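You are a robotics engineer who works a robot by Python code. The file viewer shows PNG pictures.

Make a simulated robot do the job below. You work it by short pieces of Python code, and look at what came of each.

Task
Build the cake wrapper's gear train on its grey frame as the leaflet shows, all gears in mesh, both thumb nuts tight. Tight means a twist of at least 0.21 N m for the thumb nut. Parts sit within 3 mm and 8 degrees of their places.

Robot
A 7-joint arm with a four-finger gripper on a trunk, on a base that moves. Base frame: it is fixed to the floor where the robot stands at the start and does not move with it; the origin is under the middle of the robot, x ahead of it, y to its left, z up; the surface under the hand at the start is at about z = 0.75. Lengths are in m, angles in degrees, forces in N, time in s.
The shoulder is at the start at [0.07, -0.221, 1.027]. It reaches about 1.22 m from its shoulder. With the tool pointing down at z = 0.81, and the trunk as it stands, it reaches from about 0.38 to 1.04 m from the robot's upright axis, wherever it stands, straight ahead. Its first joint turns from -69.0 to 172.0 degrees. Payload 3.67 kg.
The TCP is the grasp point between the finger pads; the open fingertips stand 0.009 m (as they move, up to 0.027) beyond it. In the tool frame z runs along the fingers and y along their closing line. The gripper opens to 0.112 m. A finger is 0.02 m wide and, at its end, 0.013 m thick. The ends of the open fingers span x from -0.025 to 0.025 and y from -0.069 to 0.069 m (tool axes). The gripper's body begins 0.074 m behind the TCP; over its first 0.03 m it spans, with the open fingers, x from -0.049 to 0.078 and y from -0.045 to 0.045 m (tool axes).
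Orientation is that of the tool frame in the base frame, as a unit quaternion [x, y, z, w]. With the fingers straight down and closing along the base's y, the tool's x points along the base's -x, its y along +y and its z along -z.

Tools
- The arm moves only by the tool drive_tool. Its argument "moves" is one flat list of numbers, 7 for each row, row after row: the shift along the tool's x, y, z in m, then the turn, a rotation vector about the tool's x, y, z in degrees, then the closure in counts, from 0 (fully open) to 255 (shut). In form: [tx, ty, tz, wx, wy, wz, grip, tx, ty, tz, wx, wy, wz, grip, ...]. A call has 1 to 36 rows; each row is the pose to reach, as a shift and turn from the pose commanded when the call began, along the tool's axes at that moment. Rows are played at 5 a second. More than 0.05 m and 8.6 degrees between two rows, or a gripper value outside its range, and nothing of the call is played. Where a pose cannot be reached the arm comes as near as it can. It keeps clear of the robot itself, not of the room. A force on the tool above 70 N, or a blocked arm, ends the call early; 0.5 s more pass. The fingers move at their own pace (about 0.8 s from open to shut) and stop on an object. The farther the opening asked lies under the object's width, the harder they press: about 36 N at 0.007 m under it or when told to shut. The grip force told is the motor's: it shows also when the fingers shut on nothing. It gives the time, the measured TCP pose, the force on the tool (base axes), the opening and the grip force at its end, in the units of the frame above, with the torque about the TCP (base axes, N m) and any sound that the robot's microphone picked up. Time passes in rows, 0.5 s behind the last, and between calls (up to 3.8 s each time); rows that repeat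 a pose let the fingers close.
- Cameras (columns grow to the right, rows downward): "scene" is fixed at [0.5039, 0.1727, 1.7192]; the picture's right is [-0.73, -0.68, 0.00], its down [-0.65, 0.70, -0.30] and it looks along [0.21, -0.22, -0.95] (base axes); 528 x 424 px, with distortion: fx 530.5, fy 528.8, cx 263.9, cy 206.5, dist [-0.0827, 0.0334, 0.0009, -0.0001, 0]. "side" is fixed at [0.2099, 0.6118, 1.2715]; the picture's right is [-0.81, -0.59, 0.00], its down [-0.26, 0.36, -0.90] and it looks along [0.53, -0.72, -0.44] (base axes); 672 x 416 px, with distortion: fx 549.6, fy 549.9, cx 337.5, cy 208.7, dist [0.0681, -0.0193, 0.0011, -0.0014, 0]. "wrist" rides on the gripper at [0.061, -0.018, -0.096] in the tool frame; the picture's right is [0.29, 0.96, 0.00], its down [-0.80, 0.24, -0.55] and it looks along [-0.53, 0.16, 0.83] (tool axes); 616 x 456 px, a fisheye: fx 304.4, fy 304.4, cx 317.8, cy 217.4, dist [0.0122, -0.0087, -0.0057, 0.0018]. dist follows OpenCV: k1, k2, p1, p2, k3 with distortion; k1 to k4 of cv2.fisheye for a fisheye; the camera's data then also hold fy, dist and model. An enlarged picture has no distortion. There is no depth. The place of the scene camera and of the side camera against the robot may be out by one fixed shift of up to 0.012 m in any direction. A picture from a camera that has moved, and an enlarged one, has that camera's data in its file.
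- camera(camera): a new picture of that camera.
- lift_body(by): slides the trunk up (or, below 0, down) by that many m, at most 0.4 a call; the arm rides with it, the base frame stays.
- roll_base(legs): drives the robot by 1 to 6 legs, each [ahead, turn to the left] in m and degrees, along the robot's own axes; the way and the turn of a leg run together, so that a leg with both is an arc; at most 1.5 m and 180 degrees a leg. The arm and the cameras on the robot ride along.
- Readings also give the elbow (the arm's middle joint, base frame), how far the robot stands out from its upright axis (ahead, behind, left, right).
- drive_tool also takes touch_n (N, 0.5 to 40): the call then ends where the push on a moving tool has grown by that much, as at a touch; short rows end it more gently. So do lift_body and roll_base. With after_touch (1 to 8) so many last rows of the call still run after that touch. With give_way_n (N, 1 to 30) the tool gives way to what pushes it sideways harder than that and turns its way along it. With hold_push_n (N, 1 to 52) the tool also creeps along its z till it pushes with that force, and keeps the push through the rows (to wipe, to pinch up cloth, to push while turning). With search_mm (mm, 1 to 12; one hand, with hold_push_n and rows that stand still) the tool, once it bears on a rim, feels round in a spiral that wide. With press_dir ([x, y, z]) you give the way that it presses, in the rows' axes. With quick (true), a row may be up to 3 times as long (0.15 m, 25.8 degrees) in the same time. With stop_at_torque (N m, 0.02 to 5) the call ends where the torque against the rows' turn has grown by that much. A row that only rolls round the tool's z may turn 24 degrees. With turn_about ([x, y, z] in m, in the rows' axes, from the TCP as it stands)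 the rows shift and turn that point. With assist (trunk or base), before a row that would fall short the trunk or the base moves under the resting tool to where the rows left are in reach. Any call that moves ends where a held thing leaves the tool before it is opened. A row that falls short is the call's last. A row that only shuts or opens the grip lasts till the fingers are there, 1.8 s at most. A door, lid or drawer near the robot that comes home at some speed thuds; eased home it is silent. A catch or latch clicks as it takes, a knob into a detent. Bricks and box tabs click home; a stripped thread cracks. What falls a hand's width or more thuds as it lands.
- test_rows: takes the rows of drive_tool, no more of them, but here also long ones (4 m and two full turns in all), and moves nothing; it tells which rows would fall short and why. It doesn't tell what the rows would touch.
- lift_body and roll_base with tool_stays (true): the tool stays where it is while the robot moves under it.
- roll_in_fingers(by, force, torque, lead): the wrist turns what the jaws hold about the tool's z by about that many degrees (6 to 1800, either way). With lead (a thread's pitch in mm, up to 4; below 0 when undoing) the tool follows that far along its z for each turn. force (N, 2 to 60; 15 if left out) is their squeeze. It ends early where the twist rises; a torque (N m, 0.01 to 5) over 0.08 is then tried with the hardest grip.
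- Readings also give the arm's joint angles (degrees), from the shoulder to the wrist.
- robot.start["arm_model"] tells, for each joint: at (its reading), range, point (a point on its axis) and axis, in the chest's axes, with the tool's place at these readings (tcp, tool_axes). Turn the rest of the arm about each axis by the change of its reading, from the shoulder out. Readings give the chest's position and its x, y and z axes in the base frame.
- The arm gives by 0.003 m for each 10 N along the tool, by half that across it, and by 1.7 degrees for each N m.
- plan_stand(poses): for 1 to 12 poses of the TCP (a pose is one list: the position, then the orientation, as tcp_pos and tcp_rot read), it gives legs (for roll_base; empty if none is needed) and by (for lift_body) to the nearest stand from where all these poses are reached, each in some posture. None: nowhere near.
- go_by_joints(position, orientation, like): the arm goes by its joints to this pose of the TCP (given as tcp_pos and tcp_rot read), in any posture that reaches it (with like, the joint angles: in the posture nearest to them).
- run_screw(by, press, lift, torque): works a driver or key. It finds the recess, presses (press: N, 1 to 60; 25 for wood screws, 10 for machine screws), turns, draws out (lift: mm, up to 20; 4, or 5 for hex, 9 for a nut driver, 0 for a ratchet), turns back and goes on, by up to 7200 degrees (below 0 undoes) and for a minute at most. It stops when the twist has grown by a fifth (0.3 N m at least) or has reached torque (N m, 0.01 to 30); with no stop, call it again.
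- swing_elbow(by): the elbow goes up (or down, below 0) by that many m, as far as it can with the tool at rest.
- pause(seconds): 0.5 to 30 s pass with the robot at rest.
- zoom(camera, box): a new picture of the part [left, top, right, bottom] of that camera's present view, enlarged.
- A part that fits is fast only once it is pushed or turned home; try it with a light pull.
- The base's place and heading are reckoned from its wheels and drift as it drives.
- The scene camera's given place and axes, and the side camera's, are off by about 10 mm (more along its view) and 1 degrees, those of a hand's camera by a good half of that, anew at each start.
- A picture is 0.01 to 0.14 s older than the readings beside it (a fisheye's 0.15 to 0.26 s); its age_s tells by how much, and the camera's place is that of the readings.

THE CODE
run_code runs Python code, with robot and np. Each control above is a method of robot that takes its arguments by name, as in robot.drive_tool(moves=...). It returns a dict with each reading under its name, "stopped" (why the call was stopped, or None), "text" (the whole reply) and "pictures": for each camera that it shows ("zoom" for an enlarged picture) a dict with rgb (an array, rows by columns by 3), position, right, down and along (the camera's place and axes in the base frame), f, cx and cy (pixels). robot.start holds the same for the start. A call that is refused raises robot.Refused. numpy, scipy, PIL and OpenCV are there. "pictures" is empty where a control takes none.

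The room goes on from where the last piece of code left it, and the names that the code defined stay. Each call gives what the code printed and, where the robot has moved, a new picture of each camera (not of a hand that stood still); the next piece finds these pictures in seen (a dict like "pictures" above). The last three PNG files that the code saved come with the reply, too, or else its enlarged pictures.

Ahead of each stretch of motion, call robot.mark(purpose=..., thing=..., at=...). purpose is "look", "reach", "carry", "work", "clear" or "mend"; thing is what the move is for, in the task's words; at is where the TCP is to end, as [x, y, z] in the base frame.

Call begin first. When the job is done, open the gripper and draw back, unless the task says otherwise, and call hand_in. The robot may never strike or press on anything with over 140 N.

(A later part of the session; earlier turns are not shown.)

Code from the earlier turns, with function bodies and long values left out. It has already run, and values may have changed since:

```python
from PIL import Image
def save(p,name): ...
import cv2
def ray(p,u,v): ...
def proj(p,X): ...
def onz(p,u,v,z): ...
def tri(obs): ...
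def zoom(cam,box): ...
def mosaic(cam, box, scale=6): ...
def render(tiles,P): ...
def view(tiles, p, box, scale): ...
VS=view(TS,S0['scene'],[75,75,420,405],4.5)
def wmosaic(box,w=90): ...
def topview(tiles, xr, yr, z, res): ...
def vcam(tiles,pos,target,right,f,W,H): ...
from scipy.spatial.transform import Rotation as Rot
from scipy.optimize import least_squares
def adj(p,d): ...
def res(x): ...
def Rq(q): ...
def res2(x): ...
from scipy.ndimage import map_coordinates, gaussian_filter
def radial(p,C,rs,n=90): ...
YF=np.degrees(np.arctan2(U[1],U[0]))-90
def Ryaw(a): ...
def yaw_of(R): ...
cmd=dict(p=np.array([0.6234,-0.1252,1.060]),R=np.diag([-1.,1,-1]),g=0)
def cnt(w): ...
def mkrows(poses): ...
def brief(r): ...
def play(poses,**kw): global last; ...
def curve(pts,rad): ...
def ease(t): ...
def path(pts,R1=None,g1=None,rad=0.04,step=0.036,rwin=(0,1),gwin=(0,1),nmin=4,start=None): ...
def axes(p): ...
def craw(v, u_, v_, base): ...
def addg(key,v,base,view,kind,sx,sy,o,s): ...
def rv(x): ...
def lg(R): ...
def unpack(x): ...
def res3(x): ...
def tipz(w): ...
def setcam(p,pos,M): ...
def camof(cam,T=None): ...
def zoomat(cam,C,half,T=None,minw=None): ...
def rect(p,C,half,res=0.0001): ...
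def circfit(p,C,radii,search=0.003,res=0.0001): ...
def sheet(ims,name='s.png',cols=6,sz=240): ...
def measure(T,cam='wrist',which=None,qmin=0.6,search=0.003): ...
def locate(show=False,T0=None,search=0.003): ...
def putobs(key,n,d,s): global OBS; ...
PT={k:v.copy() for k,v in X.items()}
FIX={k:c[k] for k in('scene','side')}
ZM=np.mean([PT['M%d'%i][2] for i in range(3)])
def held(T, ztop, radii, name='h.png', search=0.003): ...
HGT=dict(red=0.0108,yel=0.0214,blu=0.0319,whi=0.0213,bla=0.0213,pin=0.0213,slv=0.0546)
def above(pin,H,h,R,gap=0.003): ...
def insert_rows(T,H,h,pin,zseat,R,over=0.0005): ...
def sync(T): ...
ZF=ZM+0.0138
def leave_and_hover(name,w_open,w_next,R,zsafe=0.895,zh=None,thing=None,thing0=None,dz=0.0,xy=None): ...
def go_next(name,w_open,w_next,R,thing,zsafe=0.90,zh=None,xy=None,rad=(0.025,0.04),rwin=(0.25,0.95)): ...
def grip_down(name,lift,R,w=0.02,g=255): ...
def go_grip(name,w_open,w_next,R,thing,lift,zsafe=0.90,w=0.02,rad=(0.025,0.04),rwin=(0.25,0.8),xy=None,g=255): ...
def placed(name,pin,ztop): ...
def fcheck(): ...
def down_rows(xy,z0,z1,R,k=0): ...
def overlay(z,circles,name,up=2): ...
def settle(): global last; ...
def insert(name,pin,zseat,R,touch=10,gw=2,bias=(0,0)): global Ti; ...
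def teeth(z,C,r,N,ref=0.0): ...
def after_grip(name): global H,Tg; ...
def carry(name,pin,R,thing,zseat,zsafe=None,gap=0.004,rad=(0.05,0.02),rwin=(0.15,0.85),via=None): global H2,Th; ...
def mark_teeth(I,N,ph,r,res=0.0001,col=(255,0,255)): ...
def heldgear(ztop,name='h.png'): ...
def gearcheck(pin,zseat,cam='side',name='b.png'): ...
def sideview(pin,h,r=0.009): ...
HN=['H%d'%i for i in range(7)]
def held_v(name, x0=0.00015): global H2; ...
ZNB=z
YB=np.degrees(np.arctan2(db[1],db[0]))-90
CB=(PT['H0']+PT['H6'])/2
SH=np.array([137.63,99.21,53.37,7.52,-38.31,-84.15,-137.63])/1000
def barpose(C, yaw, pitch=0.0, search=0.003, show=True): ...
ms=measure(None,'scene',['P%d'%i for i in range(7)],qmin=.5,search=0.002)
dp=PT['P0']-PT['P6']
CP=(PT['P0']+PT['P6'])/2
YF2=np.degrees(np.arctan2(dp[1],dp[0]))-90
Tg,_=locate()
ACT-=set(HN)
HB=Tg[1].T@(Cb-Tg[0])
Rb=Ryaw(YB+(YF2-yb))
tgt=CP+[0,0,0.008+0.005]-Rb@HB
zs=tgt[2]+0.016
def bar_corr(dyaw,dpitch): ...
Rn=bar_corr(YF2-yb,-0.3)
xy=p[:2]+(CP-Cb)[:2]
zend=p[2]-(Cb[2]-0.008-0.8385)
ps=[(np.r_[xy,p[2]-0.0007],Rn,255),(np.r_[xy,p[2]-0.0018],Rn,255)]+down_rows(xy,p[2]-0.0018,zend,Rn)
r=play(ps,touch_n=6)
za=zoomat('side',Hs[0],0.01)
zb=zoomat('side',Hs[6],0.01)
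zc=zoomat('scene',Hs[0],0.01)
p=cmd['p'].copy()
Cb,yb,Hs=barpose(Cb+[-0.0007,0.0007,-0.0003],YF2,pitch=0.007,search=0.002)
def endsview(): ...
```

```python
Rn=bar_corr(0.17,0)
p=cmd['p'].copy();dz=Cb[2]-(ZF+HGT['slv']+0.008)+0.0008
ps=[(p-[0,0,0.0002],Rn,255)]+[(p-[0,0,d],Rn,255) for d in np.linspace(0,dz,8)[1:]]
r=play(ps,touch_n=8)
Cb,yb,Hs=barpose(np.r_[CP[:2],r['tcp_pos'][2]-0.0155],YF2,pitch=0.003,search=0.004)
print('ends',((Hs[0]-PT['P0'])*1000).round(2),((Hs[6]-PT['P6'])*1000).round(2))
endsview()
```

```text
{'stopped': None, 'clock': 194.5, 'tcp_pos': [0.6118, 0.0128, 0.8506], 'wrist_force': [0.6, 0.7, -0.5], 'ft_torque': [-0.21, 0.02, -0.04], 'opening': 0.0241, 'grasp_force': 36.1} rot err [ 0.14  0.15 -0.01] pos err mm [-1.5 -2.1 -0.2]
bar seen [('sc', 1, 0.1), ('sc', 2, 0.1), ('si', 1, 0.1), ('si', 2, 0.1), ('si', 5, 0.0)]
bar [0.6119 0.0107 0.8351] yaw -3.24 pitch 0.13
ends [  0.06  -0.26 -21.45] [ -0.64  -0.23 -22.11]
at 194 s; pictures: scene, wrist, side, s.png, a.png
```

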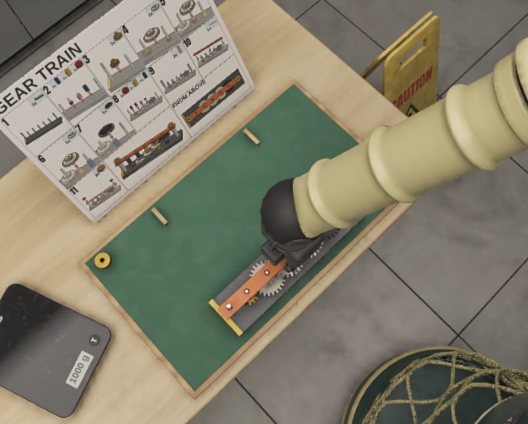

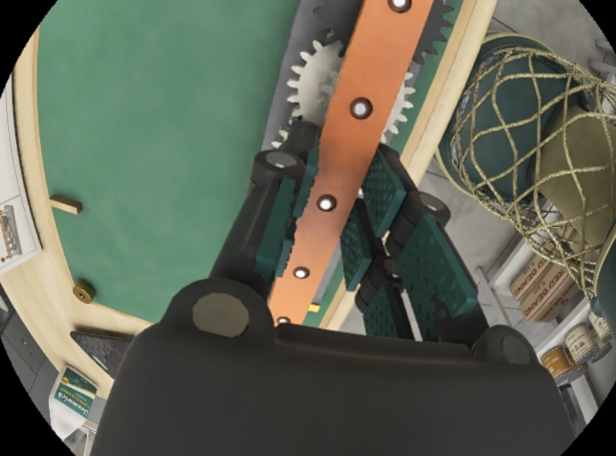

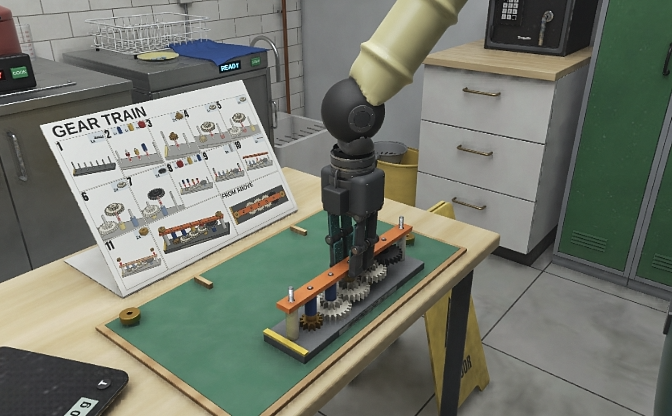

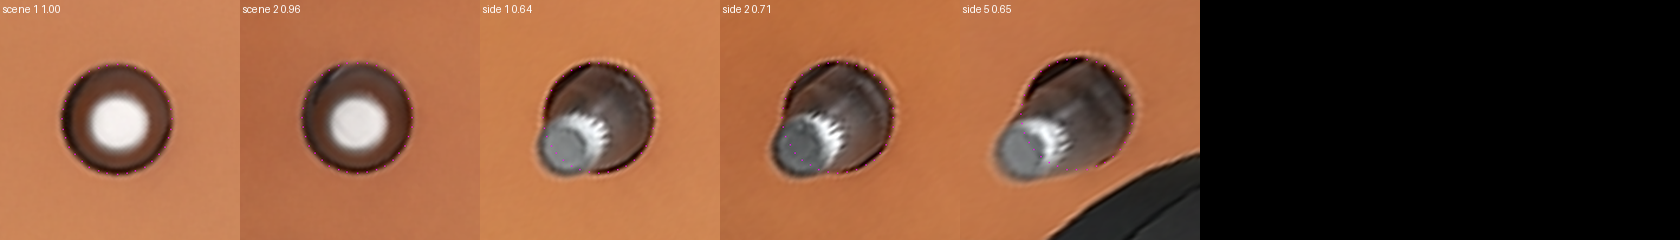

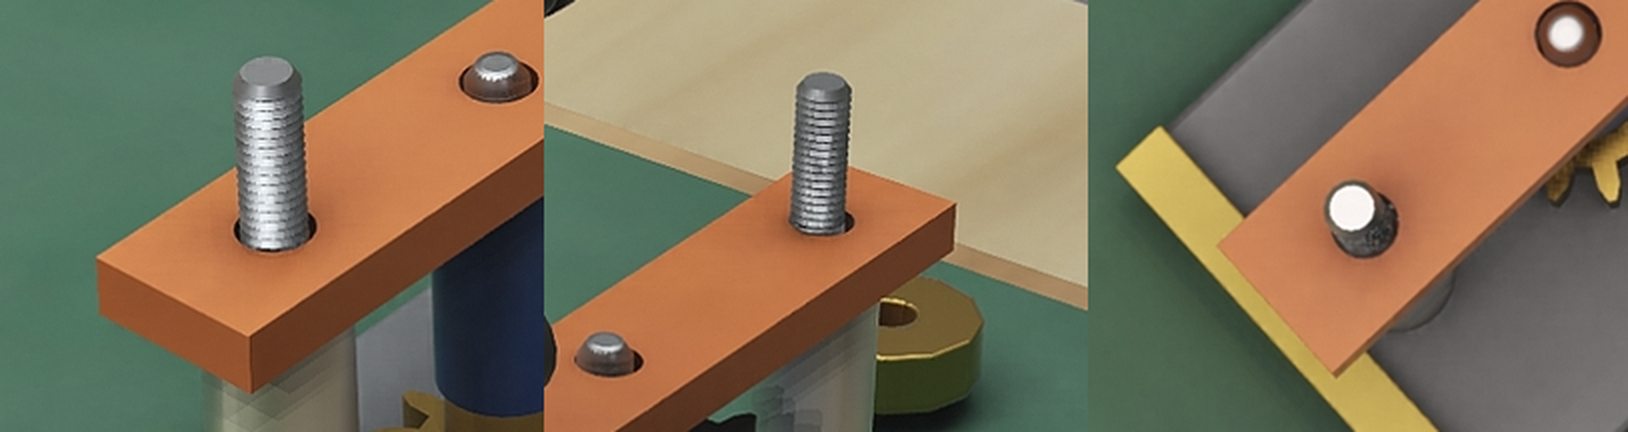

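```python
# thread pitch
for pin in('P0','P6'):
    z=zoomat('side',PT[pin]-[0,0,0.01],0.01)
    v=FIX['side'][0]-PT[pin];v[2]=0;v/=np.linalg.norm(v)
    zz=np.arange(0.837,0.854,0.00005)
    g=0
    for a in(-.5,-.25,0,.25,.5):
        w_=Rot.from_euler('z',a).apply(v)
        uv=proj(z,np.c_[np.tile(PT[pin][:2]+0.0039*w_[:2],(len(zz),1)),zz])
        s_=map_coordinates(z['rgb'].astype(float).mean(2),[uv[:,1],uv[:,0]],order=1);s_-=gaussian_filter(s_,30)
        ps_=np.arange(0.0007,0.003,0.000005)
        g=g+np.abs(np.exp(2j*np.pi*zz[None]/ps_[:,None])@s_)**2
    print(pin,'pitch',ps_[g.argmax()])
vs=setcam(VS,*FIX['scene'])
ims=[('nutA',rect(vs,PT['nutA'],0.018,0.00006)),('nutB',rect(vs,PT['nutB'],0.018,0.00006))]
sheet(ims,'s.png',2,601)
def nutfit(p,C):
    I=rect(p,C,0.019,0.0001).astype(np.float32);m=gaussian_filter(I[...,0]-I[...,1],1);n=I.shape[0]//2
    a=np.linspace(0,2*np.pi,180,endpoint=False);rs=np.arange(115,175,.25)
    g=gaussian_filter(I[...,0],1.0)
    pr=map_coordinates(g,[n+np.outer(rs,np.cos(a)),n+np.outer(rs,np.sin(a))],order=1)
    r=rs[np.diff(pr,axis=0).argmin(0)]
    X_,Y_=r*np.cos(a),r*np.sin(a)
    def f(x):
        an=np.arctan2(Y_-x[1],X_-x[0]);d=(an-x[3])%(np.pi/6)-np.pi/12
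        return np.hypot(X_-x[0],Y_-x[1])*np.cos(d)-x[2]
    s=min((least_squares(f,[0,0,140,t],loss='cauchy',f_scale=1) for t in np.radians([0,7.5,15,22.5])),key=lambda s:s.cost)
    return np.array(C)+np.r_[s.x[:2]*1e-4,0],s.x[2]*2e-4,np.degrees(s.x[3])%30
for n in('nutA','nutB'): print(n,PT[n],nutfit(vs,PT[n]))
print(nutfit(ZNB,PT['nutB']))
for pin in('P6','P0'):
    t=np.r_[PT[pin][:2],0.885]
    for y0 in(115,):
        ps=[(t,Ryaw(YF),255),(t,Ryaw(y0),255)]+[(t,Ryaw(y0-45*k),255) for k in range(1,8)]
        try: print(pin,robot.test_rows(moves=mkrows(ps))['text'])
        except robot.Refused as e: print('refused',e)
print(last['text'])
```

```text
P0 pitch 0.0012550000000000013
P6 pitch 0.0012500000000000015
nutA [ 0.6354 -0.2082  0.7731] (array([ 0.6354, -0.208 ,  0.7731]), np.float64(0.028108641498325974), np.float64(26.865644921620586))
nutB [0.8569 0.2467 0.7731] (array([0.8566, 0.2469, 0.7731]), np.float64(0.028166305656699326), np.float64(7.945891791056479))
(array([0.8568, 0.2469, 0.7731]), np.float64(0.027904818666815538), np.float64(8.139347013227459))
P6 every row is in reach
P0 every row is in reach
clock: 194.5
tcp_pos: [0.6118, 0.0128, 0.8506]
tcp_rot: [-0.687, 0.727, 0.0, -0.002]
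wrist_force: [0.6, 0.7, -0.5]
ft_torque: [-0.21, 0.02, -0.04]
opening: 0.0241
grasp_force: 36.1
joint angles: [144.8, 1.8, 30.5, 116.1, -31.5, -37.7, -35.9]
elbow: [0.3976, -0.2203, 1.4331]
joints allow a turn about the tool's z of: [90.0, -160.0]
trunk travel left (down, up): [-0.475, 0.365]
robot x, y, heading: [0.0006, -0.0003, 0.1]
stands out: [0.681, 0.28, 0.3, 0.306]
chest position: [-0.0004, 0.0001, 1.0276]
chest axes: [[1.0, 0.0, -0.0001], [0.0, 1.0, 0.0001], [0.0001, -0.0001, 1.0]]
at 194 s; pictures: scene, wrist, side, s.png
```

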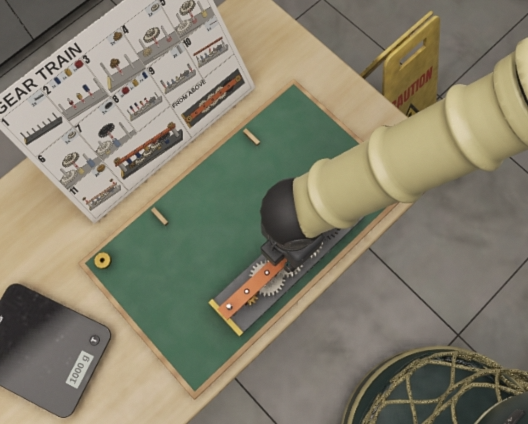

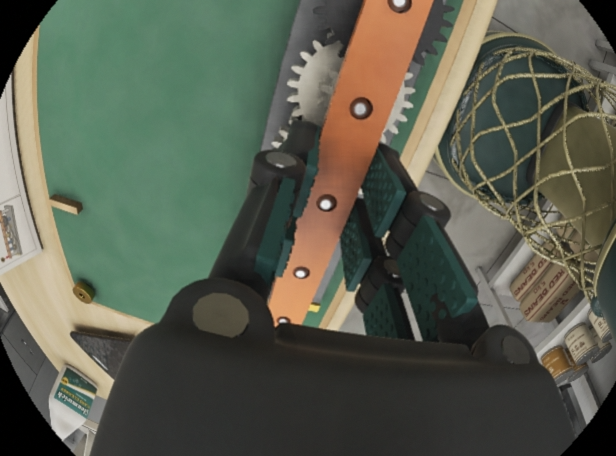

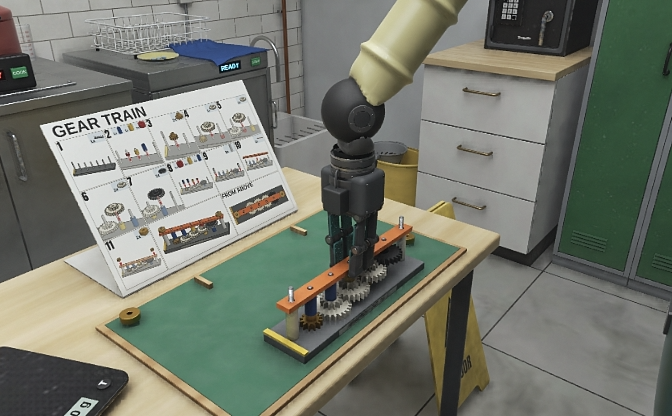

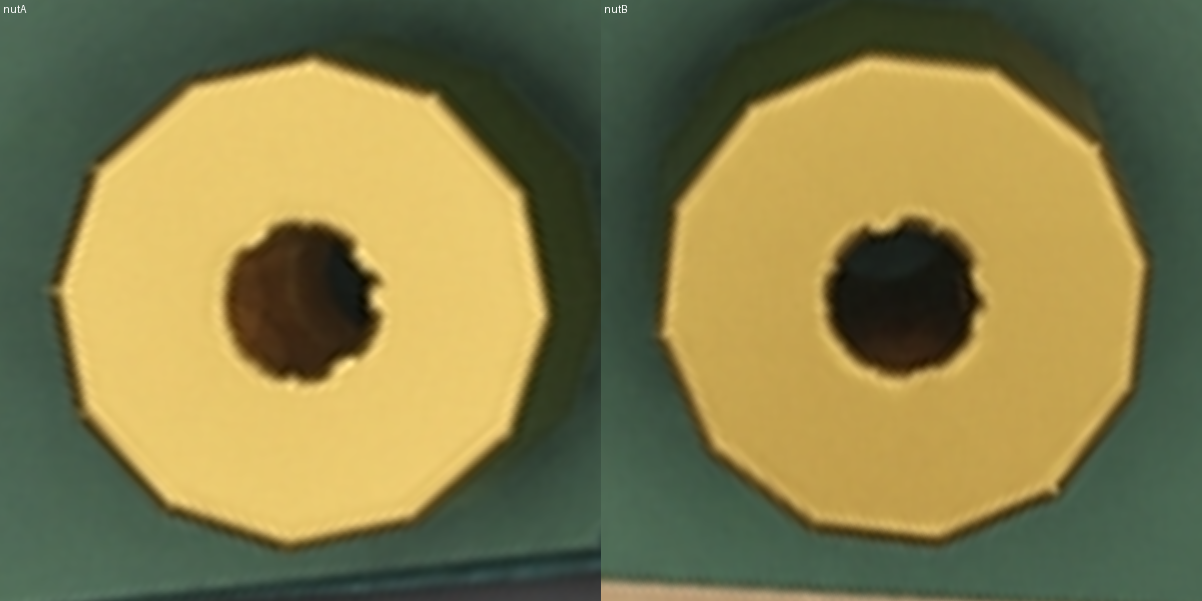

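```python
cmd['p']=Cb-cmd['R']@HB
PT['nutA']=np.array([0.6354,-0.2081,0.7731]);PT['nutB']=np.array([0.8568,0.2469,0.7731])
HGT['nut']=0.0153
ACT=set(['P0','P6'])
Ra=Ryaw(26.9)
go_grip('nutA',0.036,0.042,Ra,'thumb nut',0.0075,zsafe=0.912,w=0.035,rad=(0.04,0.022),rwin=(0.25,0.8))
Cb,yb,Hs=barpose(np.r_[CP[:2],0.8346],YF2,search=0.002)
print('ends',((Hs[0]-PT['P0'])*1000).round(2),((Hs[6]-PT['P6'])*1000).round(2))
for n,X_ in zip(HN,Hs): PT[n]=X_
ACT|=set(HN[1:6])
fcheck()
z=zoomat('side',np.r_[CP[:2],0.81],0.12);save(z,'a.png')
z=zoom('wrist',[230,110,430,310]);save(z,'w.png')
```

```text
20
{'stopped': None, 'clock': 199.2, 'tcp_pos': [0.6351, -0.2095, 0.7899], 'wrist_force': [-0.7, 0.6, 0.2], 'ft_torque': [0.05, 0.03, 0.02], 'opening': 0.0276, 'grasp_force': 35.6} rot err [-0.16 -0.04 -0.15] pos err mm [-0.3 -1.4 -2.1]
bar seen [('sc', 1, 0.4), ('sc', 2, 0.5), ('sc', 3, 0.5), ('sc', 4, 0.2), ('sc', 5, 0.4), ('si', 1, 0.2), ('si', 2, 0.6), ('si', 3, 0.3), ('si', 4, 0.5)]
bar [0.6118 0.0107 0.8347] yaw -3.25 pitch -0.02
ends [ -0.01  -0.32 -22.21] [ -0.75  -0.29 -22.15]
pins moved {'P0': [-0.01, -0.03], 'P1': [0.03, -0.09], 'P2': [-0.08, -0.13], 'P3': [-0.09, -0.06], 'P4': [-0.01, -0.01], 'P5': [-0.04, -0.16], 'P6': [-0.03, -0.03]}
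at 199 s; pictures: scene, wrist, side, s.png, a.png, w.png
```

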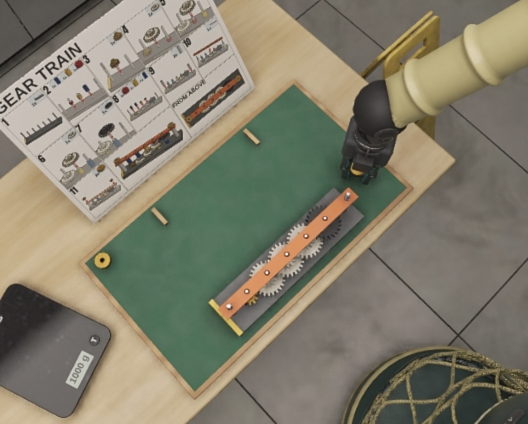

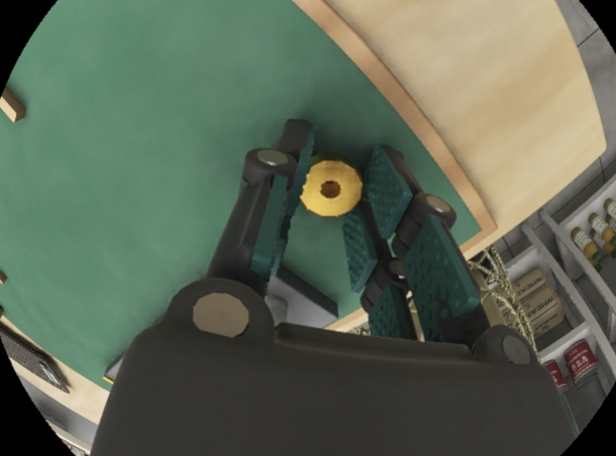

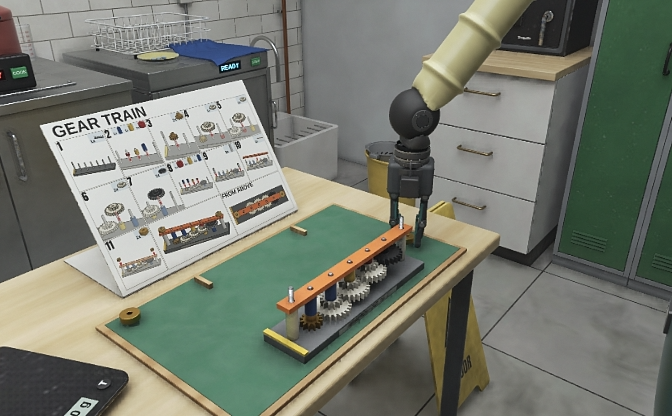

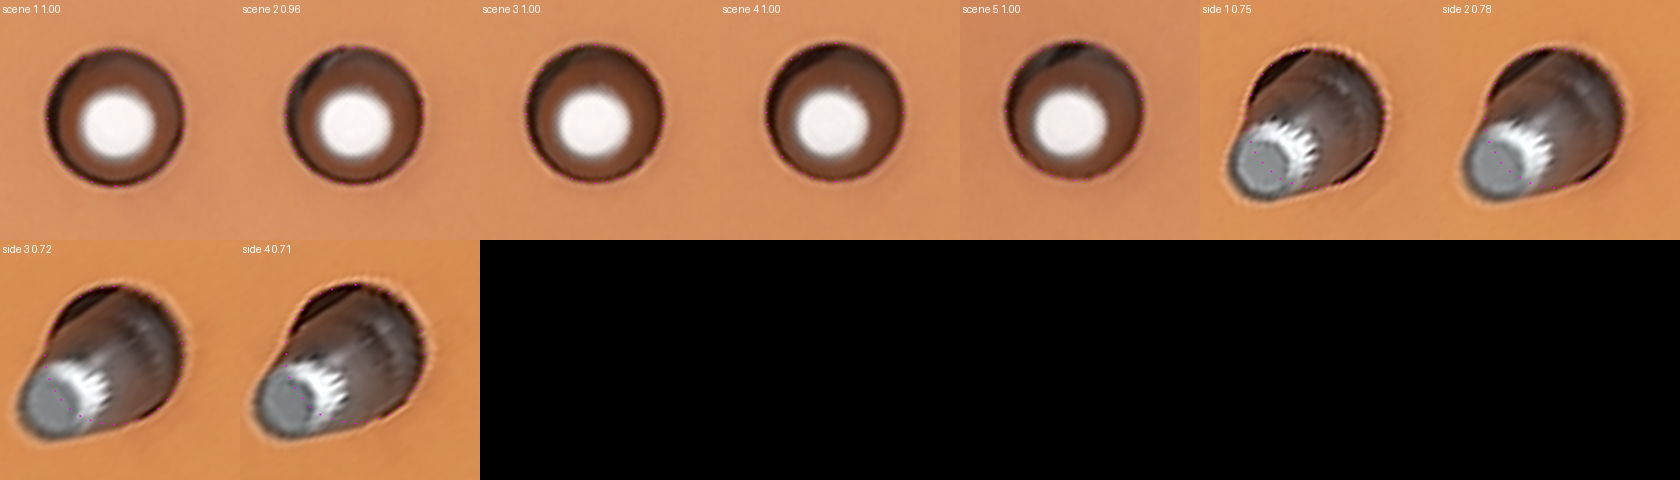

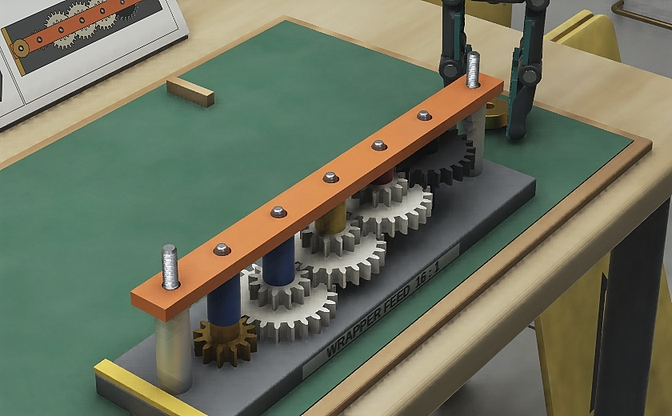

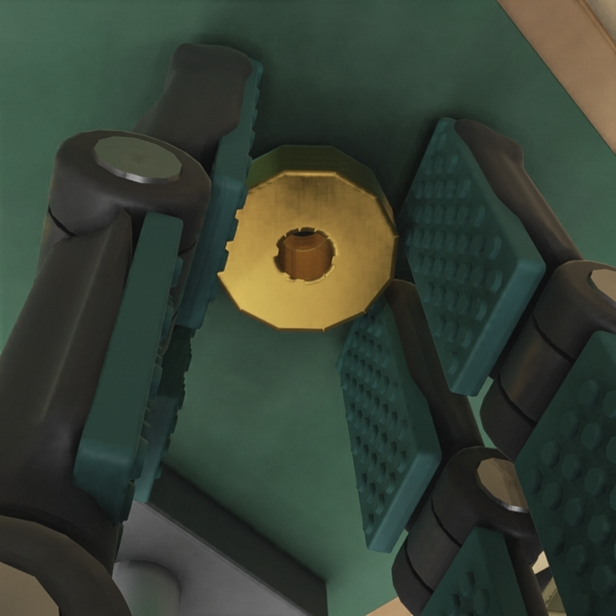

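```python
def heldnut(ztop):
    Tt=(np.zeros(3),np.diag([1.,-1,-1]))
    C=np.array([0,0,-ztop]);z=zoomat('wrist',C,0.024,Tt)
    Image.fromarray(rect(z,C,0.018,0.00005)).save('h.png')
    return z,C
cmd['p']=0.5*(cmd['p']+np.array(last['tcp_pos']))
H=np.array([0,0.0003,cmd['p'][2]-PT['nutA'][2]]);print(H)
tgt=above('P6',H,HGT['nut'],Ra,0.005)
robot.mark(purpose='carry',thing='thumb nut',at=[*tgt[:2],tgt[2]-0.007])
zs=tgt[2]+0.014
play(path([np.r_[cmd['p'][:2],zs],np.r_[tgt[:2],zs],tgt],Ra,rad=[0.03,0.013],step=0.03))
settle()
Th,m=locate(True)
z,C=heldnut(H[2])
z=zoomat('side',PT['P6']+[0,0,0.005],0.02);ZN=z
overlay(z,[(Th[0]+Th[1]@H,0.0147),(PT['P6'],0.003)],'a.png')
```

```text
[0.     0.0003 0.0179]
{'stopped': None, 'clock': 201.7, 'tcp_pos': [0.6057, -0.1262, 0.8943], 'wrist_force': [-0.5, 0.0, -0.4], 'ft_torque': [-0.03, -0.02, 0.01], 'opening': 0.0276, 'grasp_force': 35.3} rot err [-0.16 -0.04 -0.15] pos err mm [ 0.7  0.1 -0.7]
seen {'H1': 0.1}
tool [ 0.6055 -0.1258  0.8957] yaw 26.77 tilt [ 0.04 -0.11] | vs cmd [0.43 0.45 0.65] [-0.11 -0.04 -0.13] | vs reading [-0.24  0.45  0.88]
at 202 s; pictures: scene, wrist, side, s.png, h.png, a.png
```

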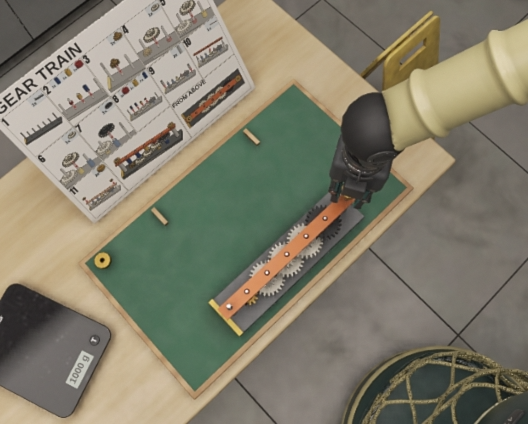

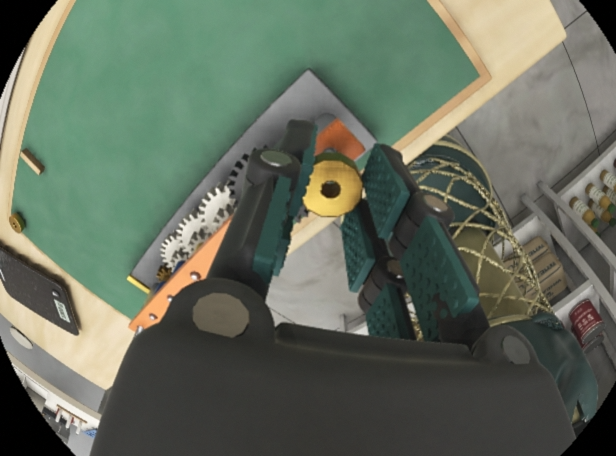

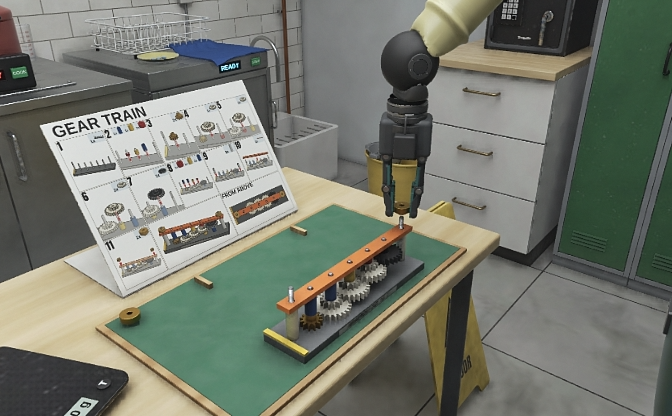

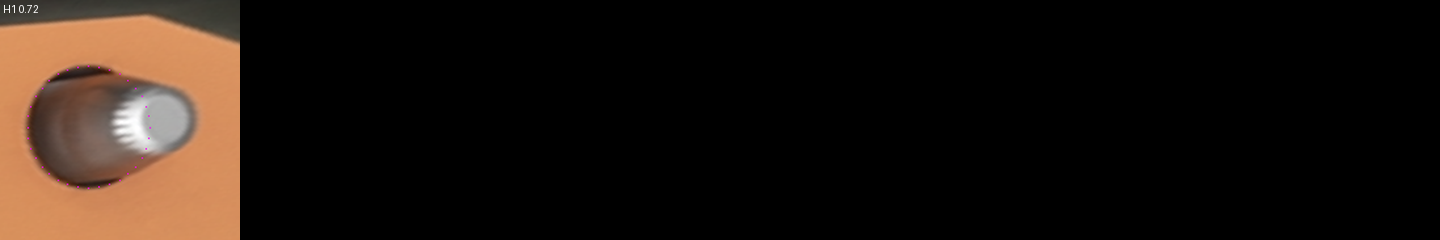

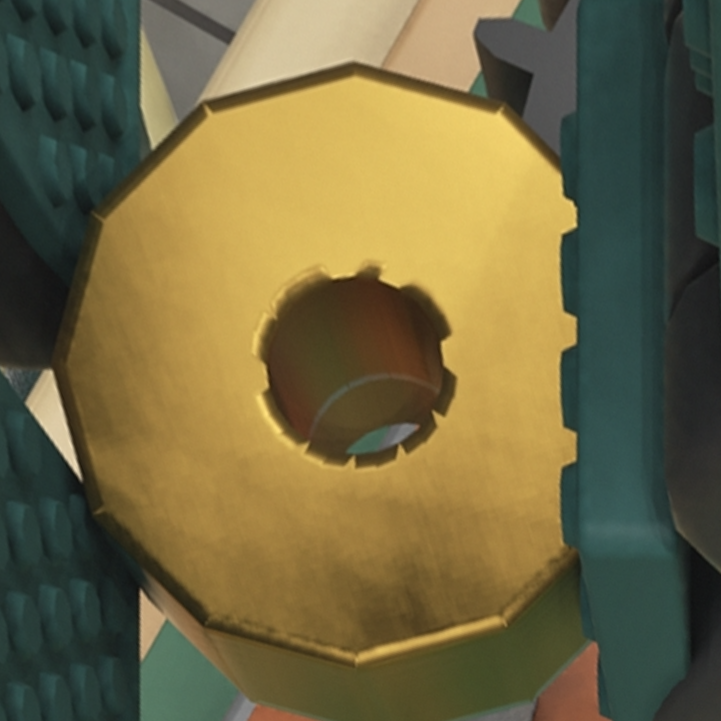

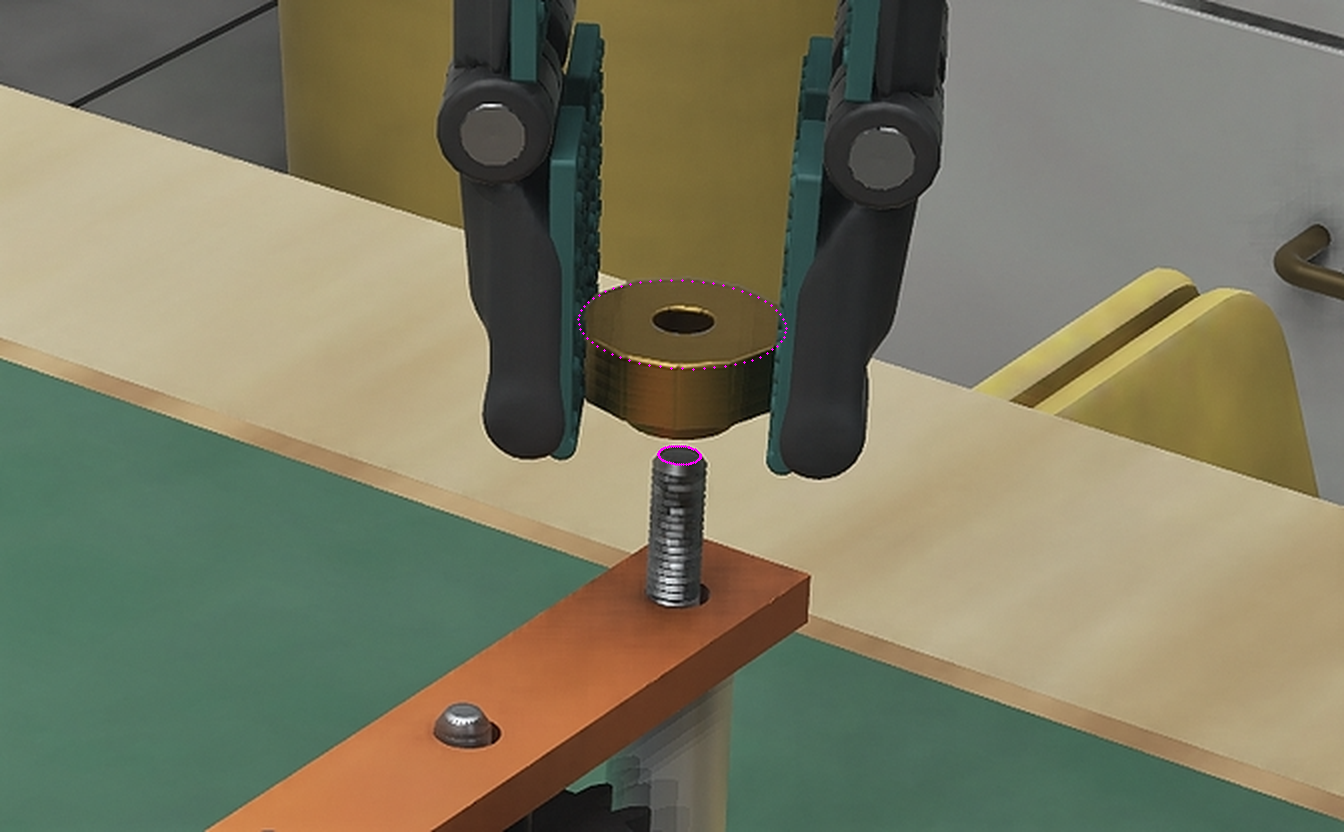

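```python
def gradimg(I):
    J=gaussian_filter(np.log(I.astype(np.float32)+10),(2,2,0));g=np.sqrt((np.gradient(J,axis=0)**2+np.gradient(J,axis=1)**2).sum(2));return np.sqrt(g).astype(np.float32)
def patchobs(C,T,half=0.007,search=0.003,ref=None):
    zr=ref or zoomat('scene',C,0.015);zw=zoomat('wrist',C,half+search+0.004,T)
    if zw is None: return None
    A=rect(zr,C,half);B=rect(zw,C,half+search)
    m=cv2.matchTemplate(gradimg(B),gradimg(A),cv2.TM_CCOEFF_NORMED);i,j=np.unravel_index(m.argmax(),m.shape);n=m.shape[0]//2
    Y=np.array(C)+[(i-n)*1e-4,(j-n)*1e-4,0];d=Y-zw['position']
    h=A.shape[0]
    return dict(X=Y,q=float(m.max()),d=axes(zw).T@d/np.linalg.norm(d),img=np.hstack([A,B[i:i+h,j:j+h]]))
PT['F0']=np.array([0.6432,-0.1476,ZF]);PT['BL']=None
vs=setcam(VS,*FIX['scene'])
def locate2(extra,show=True):
    T0=(np.array(last['tcp_pos']),Rq(last['tcp_rot']))
    m=measure(T0,search=0.003,qmin=0.55)
    for n in extra:
        o=patchobs(PT[n],T0,ref=vs)
        if o: 
            print(n,round(o['q'],2),end='; ')
            if o['q']>0.6: m[n]=o
    ns=list(m)
    def f(x):
        T=(T0[0]+x[:3],rv(x[3:])@T0[1]);pos,M=camof('wrist',T);o=[]
        for n in ns:
            v=PT[n]-pos;L=np.linalg.norm(v);o.append((M.T@v/L-m[n]['d'])*L/0.0002)
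        return np.concatenate(o+[x[:3]/0.001,x[3:]/0.002])
    s=least_squares(f,np.zeros(6),x_scale=0.001,loss='soft_l1',f_scale=1.5)
    T=(T0[0]+s.x[:3],rv(s.x[3:])@T0[1]);e=np.linalg.norm(s.fun[:-6].reshape(-1,3),axis=1)
    print('seen',{n:round(float(v),1) for n,v in zip(ns,e)})
    print('tool',T[0],'yaw %.2f'%yaw_of(T[1]),'tilt',np.degrees(T[1][:2,2]).round(2),'| vs cmd',((T[0]-cmd['p'])*1000).round(2),'| vs reading',((T[0]-last['tcp_pos'])*1000).round(2))
    if show: sheet([(n,m[n]['img']) for n in ns])
    return T
Th=locate2(['M1','F0'])
pos,M=camof('wrist',Th)
Yw=Th[0]+Th[1]@np.array([0.0002,0.0002,H[2]]);dw=(Yw-pos)/np.linalg.norm(Yw-pos)
ds=ray(ZN,683.5/2-.5,319.5/2-.5)
A=2*np.eye(3)-np.outer(dw,dw)-np.outer(ds,ds);b=(np.eye(3)-np.outer(dw,dw))@pos+(np.eye(3)-np.outer(ds,ds))@ZN['position']
N=np.linalg.solve(A,b);print('nut top',N,(N-PT['P6'])*1000,'in tool',Th[1].T@(N-Th[0])*1000,'miss',np.linalg.norm(np.cross(N-pos,dw))*1000)
```

```text
M1 0.95; F0 0.49; seen {'H1': 0.2, 'M1': 0.2}
tool [ 0.6054 -0.125   0.8951] yaw 26.78 tilt [ 0.04 -0.09] | vs cmd [0.36 1.26 0.05] | vs reading [-0.32  1.26  0.28]
nut top [ 0.6055 -0.126   0.8784] [ 0.7012  0.4658 21.5735] in tool [ 0.8387  0.3501 16.6556] miss 0.39461244455365546
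at 202 s; pictures: s.png
```

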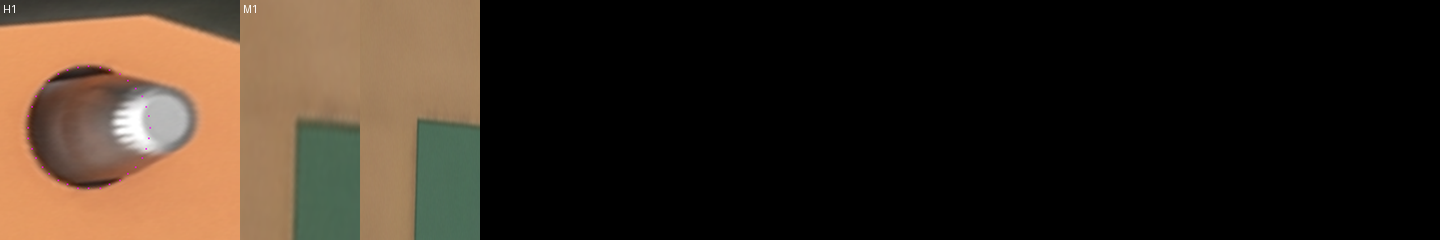

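```python
sync(Th);HN_=Th[1].T@(N-Th[0])
p=cmd['p'].copy();xy=p[:2]+[-0.0006,-0.0005]
ps=[(np.r_[xy,p[2]-d],Ra,255) for d in[0.0015,0.0035,0.005,0.0065,0.008,0.009,0.010,0.011,0.012,0.013,0.014,0.015,0.016]]
r=play(ps,touch_n=3);print(r['text'][-200:])
def nutside(pin,z0,name='a.png'):
    z=zoomat('side',np.r_[PT[pin][:2],z0-0.008],0.02)
    f=circfit(z,np.r_[PT[pin][:2],z0],[0.0045],0.006)
    if f:
        # height at which the hole's centre is nearest the post's axis
        d=f['X']-z['position'];d/=np.linalg.norm(d);t=((PT[pin]-z['position'])[:2]@d[:2])/(d[:2]@d[:2]);Y=z['position']+t*d
        print('nut top z %.4f side miss'%Y[2],((Y-PT[pin])[:2]*1000).round(2),'q %.2f'%f['q']);z0=Y[2]
    overlay(z,[(np.r_[PT[pin][:2],z0],0.0149)],name)
    return z0
zn=nutside('P6',r['tcp_pos'][2]-0.0167)
```

```text
{'stopped': "stopped in row 6: the force on the tool changed by as much as was asked; the commanded pose now lies on the row's line, as far along as the tool got", 'clock': 203.9, 'tcp_pos': [0.6046, -0.1266, 0.8875], 'wrist_force': [1.0, 0.6, -0.4], 'ft_torque': [0.07, -0.03, 0.0], 'opening': 0.0276, 'grasp_force': 35.5} rot err [-0.12 -0.2  -0.15] pos err mm [-0.2 -1.1  8.4]
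2], [-0.0001, 1.0, 0.0002], [0.0002, -0.0002, 1.0]]
stopped in row 6: the force on the tool changed by as much as was asked; the commanded pose now lies on the row's line, as far along as the tool got
nut top z 0.8706 side miss [-0.42 -0.23] q 0.24
at 204 s; pictures: scene, wrist, side, a.png
```

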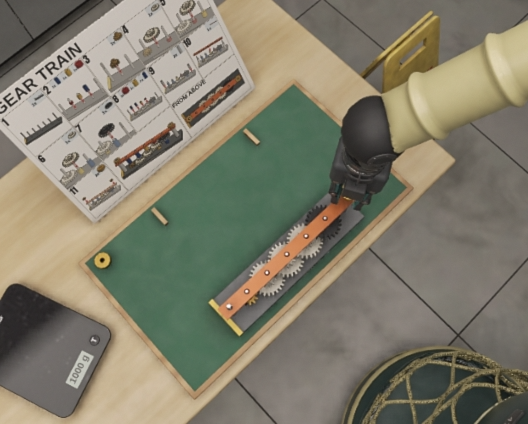

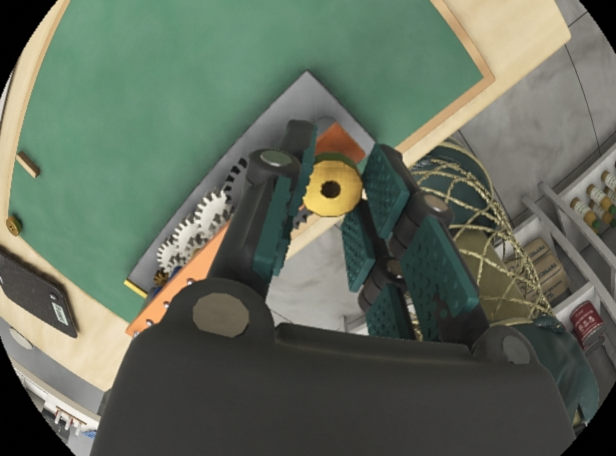

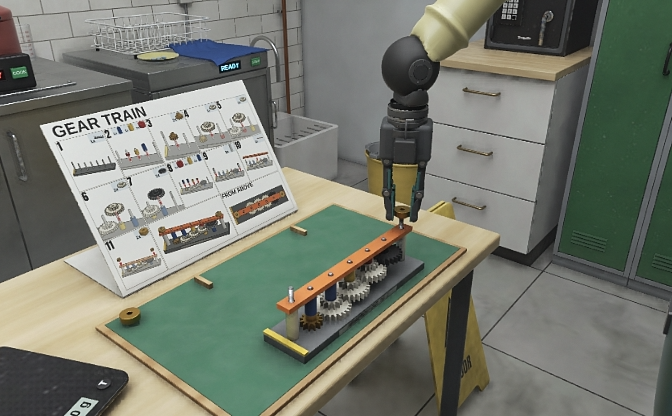

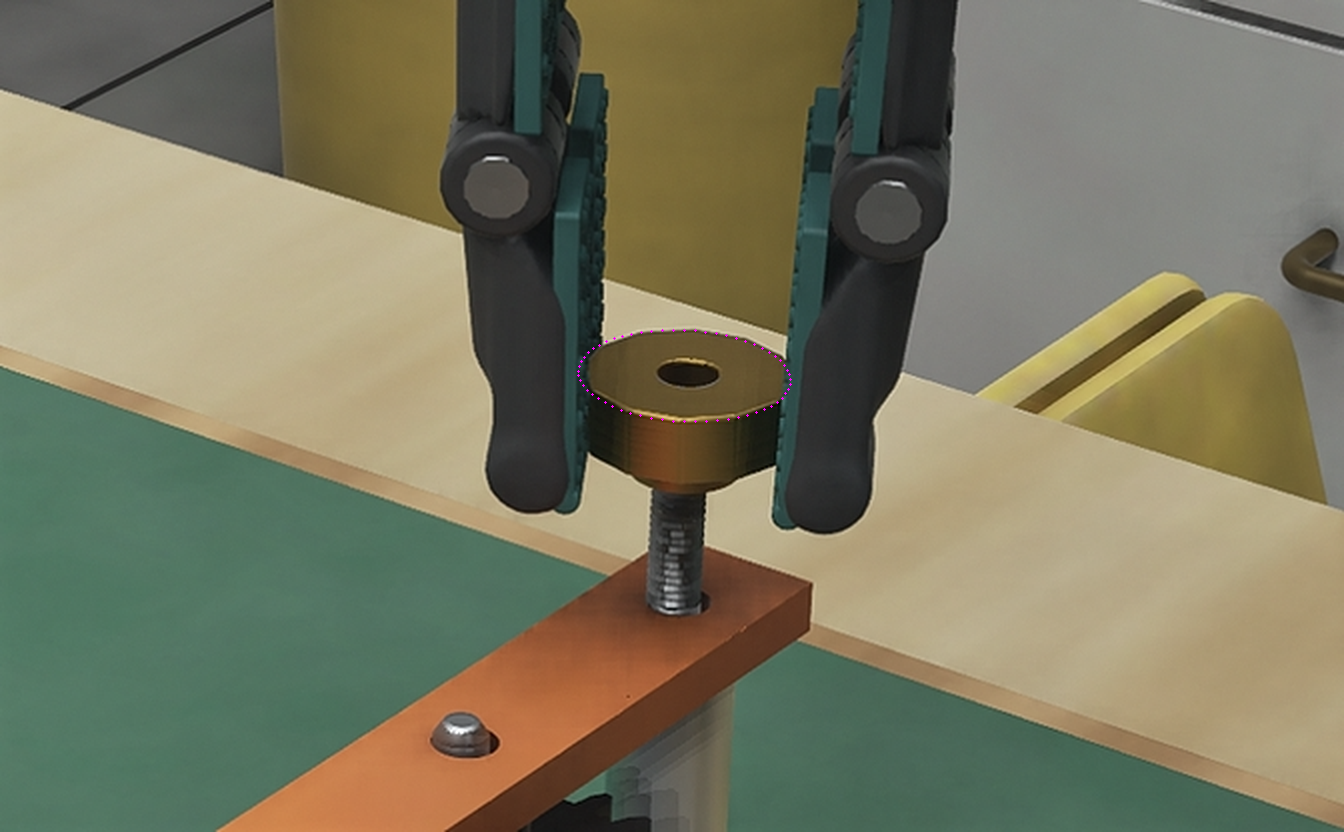

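```python
print(last['joint angles'])
robot.mark(purpose='work',thing='thumb nut',at=[*PT['P6'][:2],0.885])
sh=Ra.T@np.array([0.0004,0.00025,0]);sh[2]=0
angs=[0,0,0,8,24]+list(np.linspace(24,224,11)[1:])+[232]
rows=[]
for a in angs: rows+=[float(sh[0]),float(sh[1]),0,0,0,float(a),255]
r=robot.drive_tool(moves=rows,hold_push_n=3,turn_about=[0.0008,0.0003,0.017]);last=r;print(r['text'])
zn=nutside('P6',r['tcp_pos'][2]-0.0167)
z=zoom('wrist',[230,110,430,310]);save(z,'w.png')
```

```text
[148.3, 20.4, 27.2, 122.2, -45.5, -45.1, -65.8]
clock: 208.1
tcp_pos: [0.6051, -0.1272, 0.8718]
tcp_rot: [0.846, 0.534, 0.0, -0.001]
wrist_force: [0.7, 3.2, -2.1]
ft_torque: [0.09, 0.07, 0.02]
opening: 0.0276
grasp_force: 35.9
joint angles: [156.0, -15.6, 1.9, 122.5, 24.5, -34.7, 103.2]
elbow: [0.3094, -0.0801, 1.4688]
joints allow a turn about the tool's z of: [0.0, -360.0]
trunk travel left (down, up): [-0.475, 0.365]
robot x, y, heading: [0.0006, -0.0003, 0.1]
stands out: [0.668, 0.28, 0.3, 0.304]
chest position: [-0.0001, 0.0006, 1.026]
chest axes: [[1.0, 0.0001, -0.0003], [-0.0001, 1.0, -0.0002], [0.0003, 0.0002, 1.0]]
at 208 s; pictures: scene, wrist, side, a.png, w.png
```

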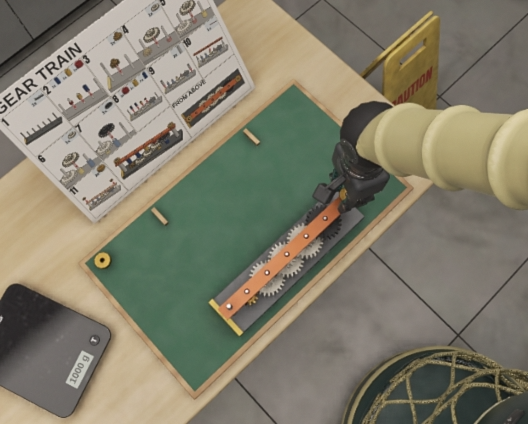

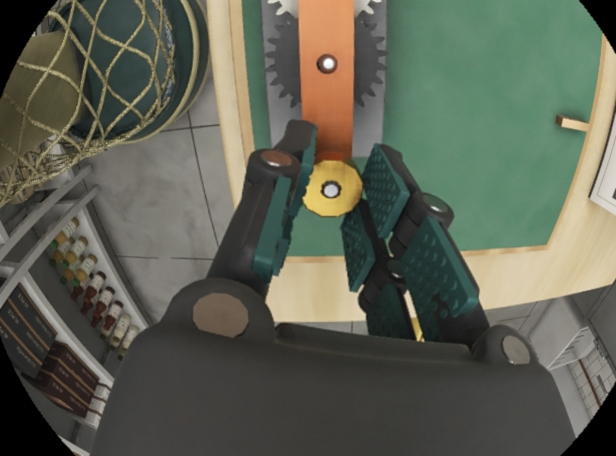

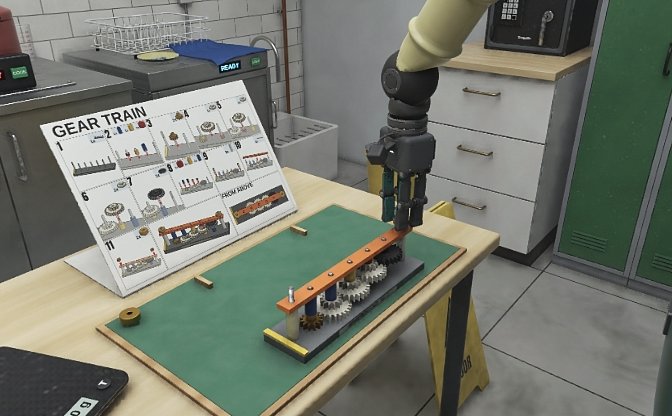

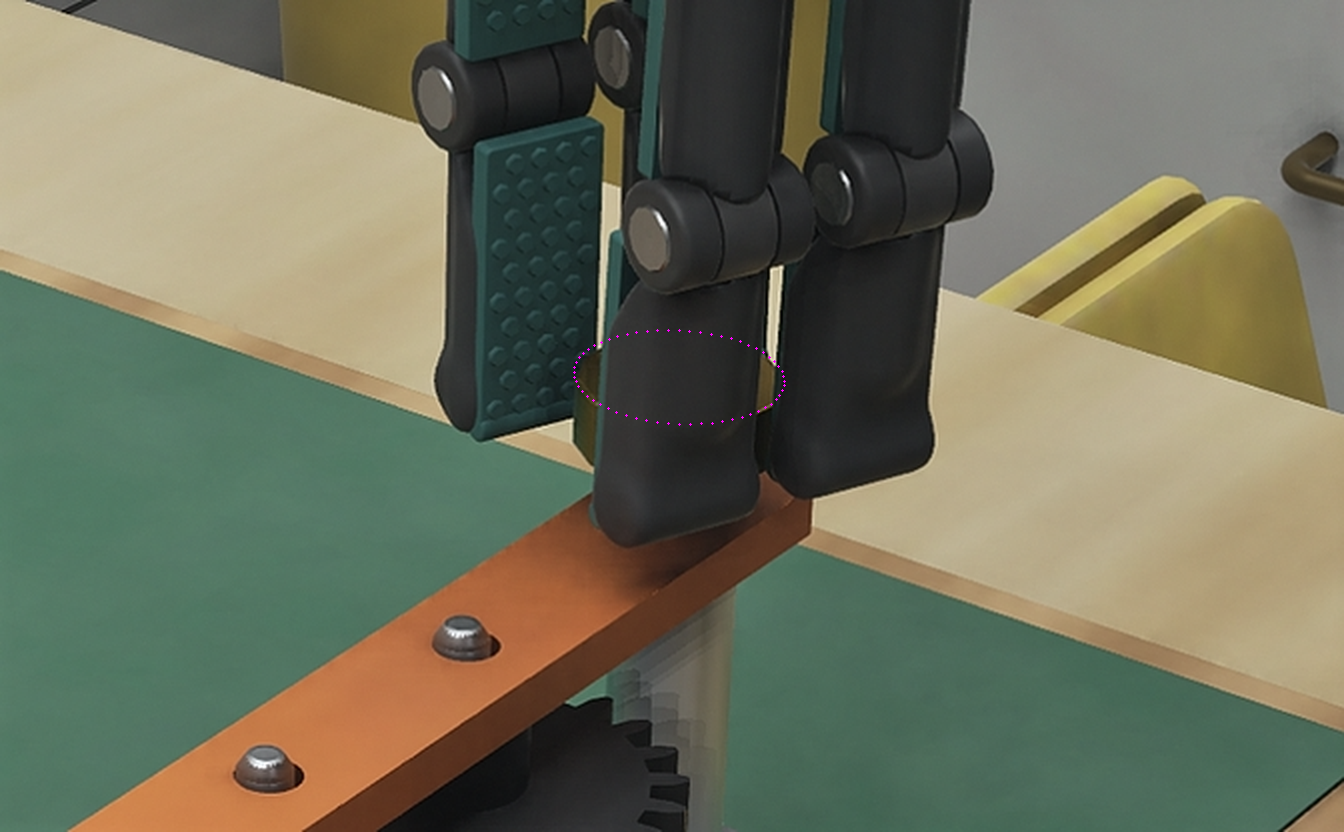

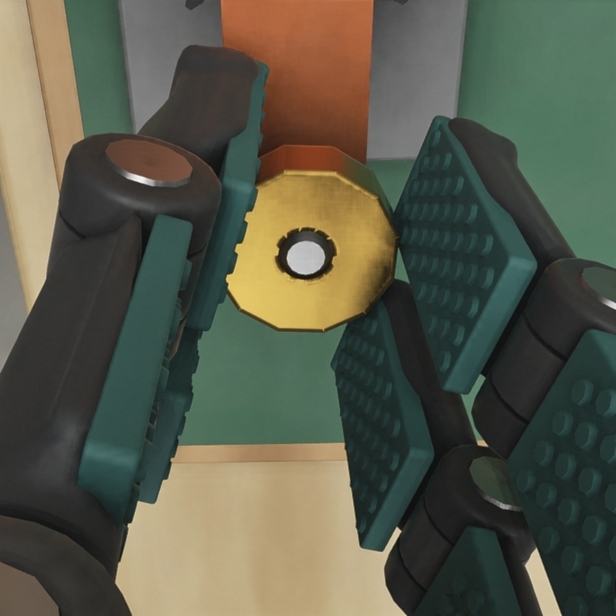

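```python
cmd['R']=Ryaw(26.9-232);cmd['p']=np.array(last['tcp_pos'])
PT['M3']=onz(vs,535,1435,ZM)
Tn=locate2(['M0','M1'])
print('post in tool',(Tn[1].T@(PT['P6']-Tn[0])*1000).round(2))
def nut_from_wrist(T,pin,z0,name='h.png'):
    z=zoomat('wrist',np.r_[PT[pin][:2],z0],0.024,T)
    I=rect(z,np.r_[PT[pin][:2],z0],0.018,0.00005)
    cv2.circle(I,(360,360),299,(255,0,255),1);cv2.circle(I,(360,360),86,(255,0,255),1)
    Image.fromarray(I).save(name)
nut_from_wrist(Tn,'P6',Tn[0][2]-0.0167);print(Tn[0][2]-0.0167)
```

```text
M0 0.21; M1 0.12; seen {'P6': 0.2}
tool [ 0.6043 -0.1277  0.8721] yaw 154.52 tilt [-0.06  0.1 ] | vs cmd [-0.75 -0.46  0.27] | vs reading [-0.75 -0.46  0.27]
post in tool [ 1.26 -0.12 15.22]
0.8553710890918436
at 208 s; pictures: s.png, h.png
```

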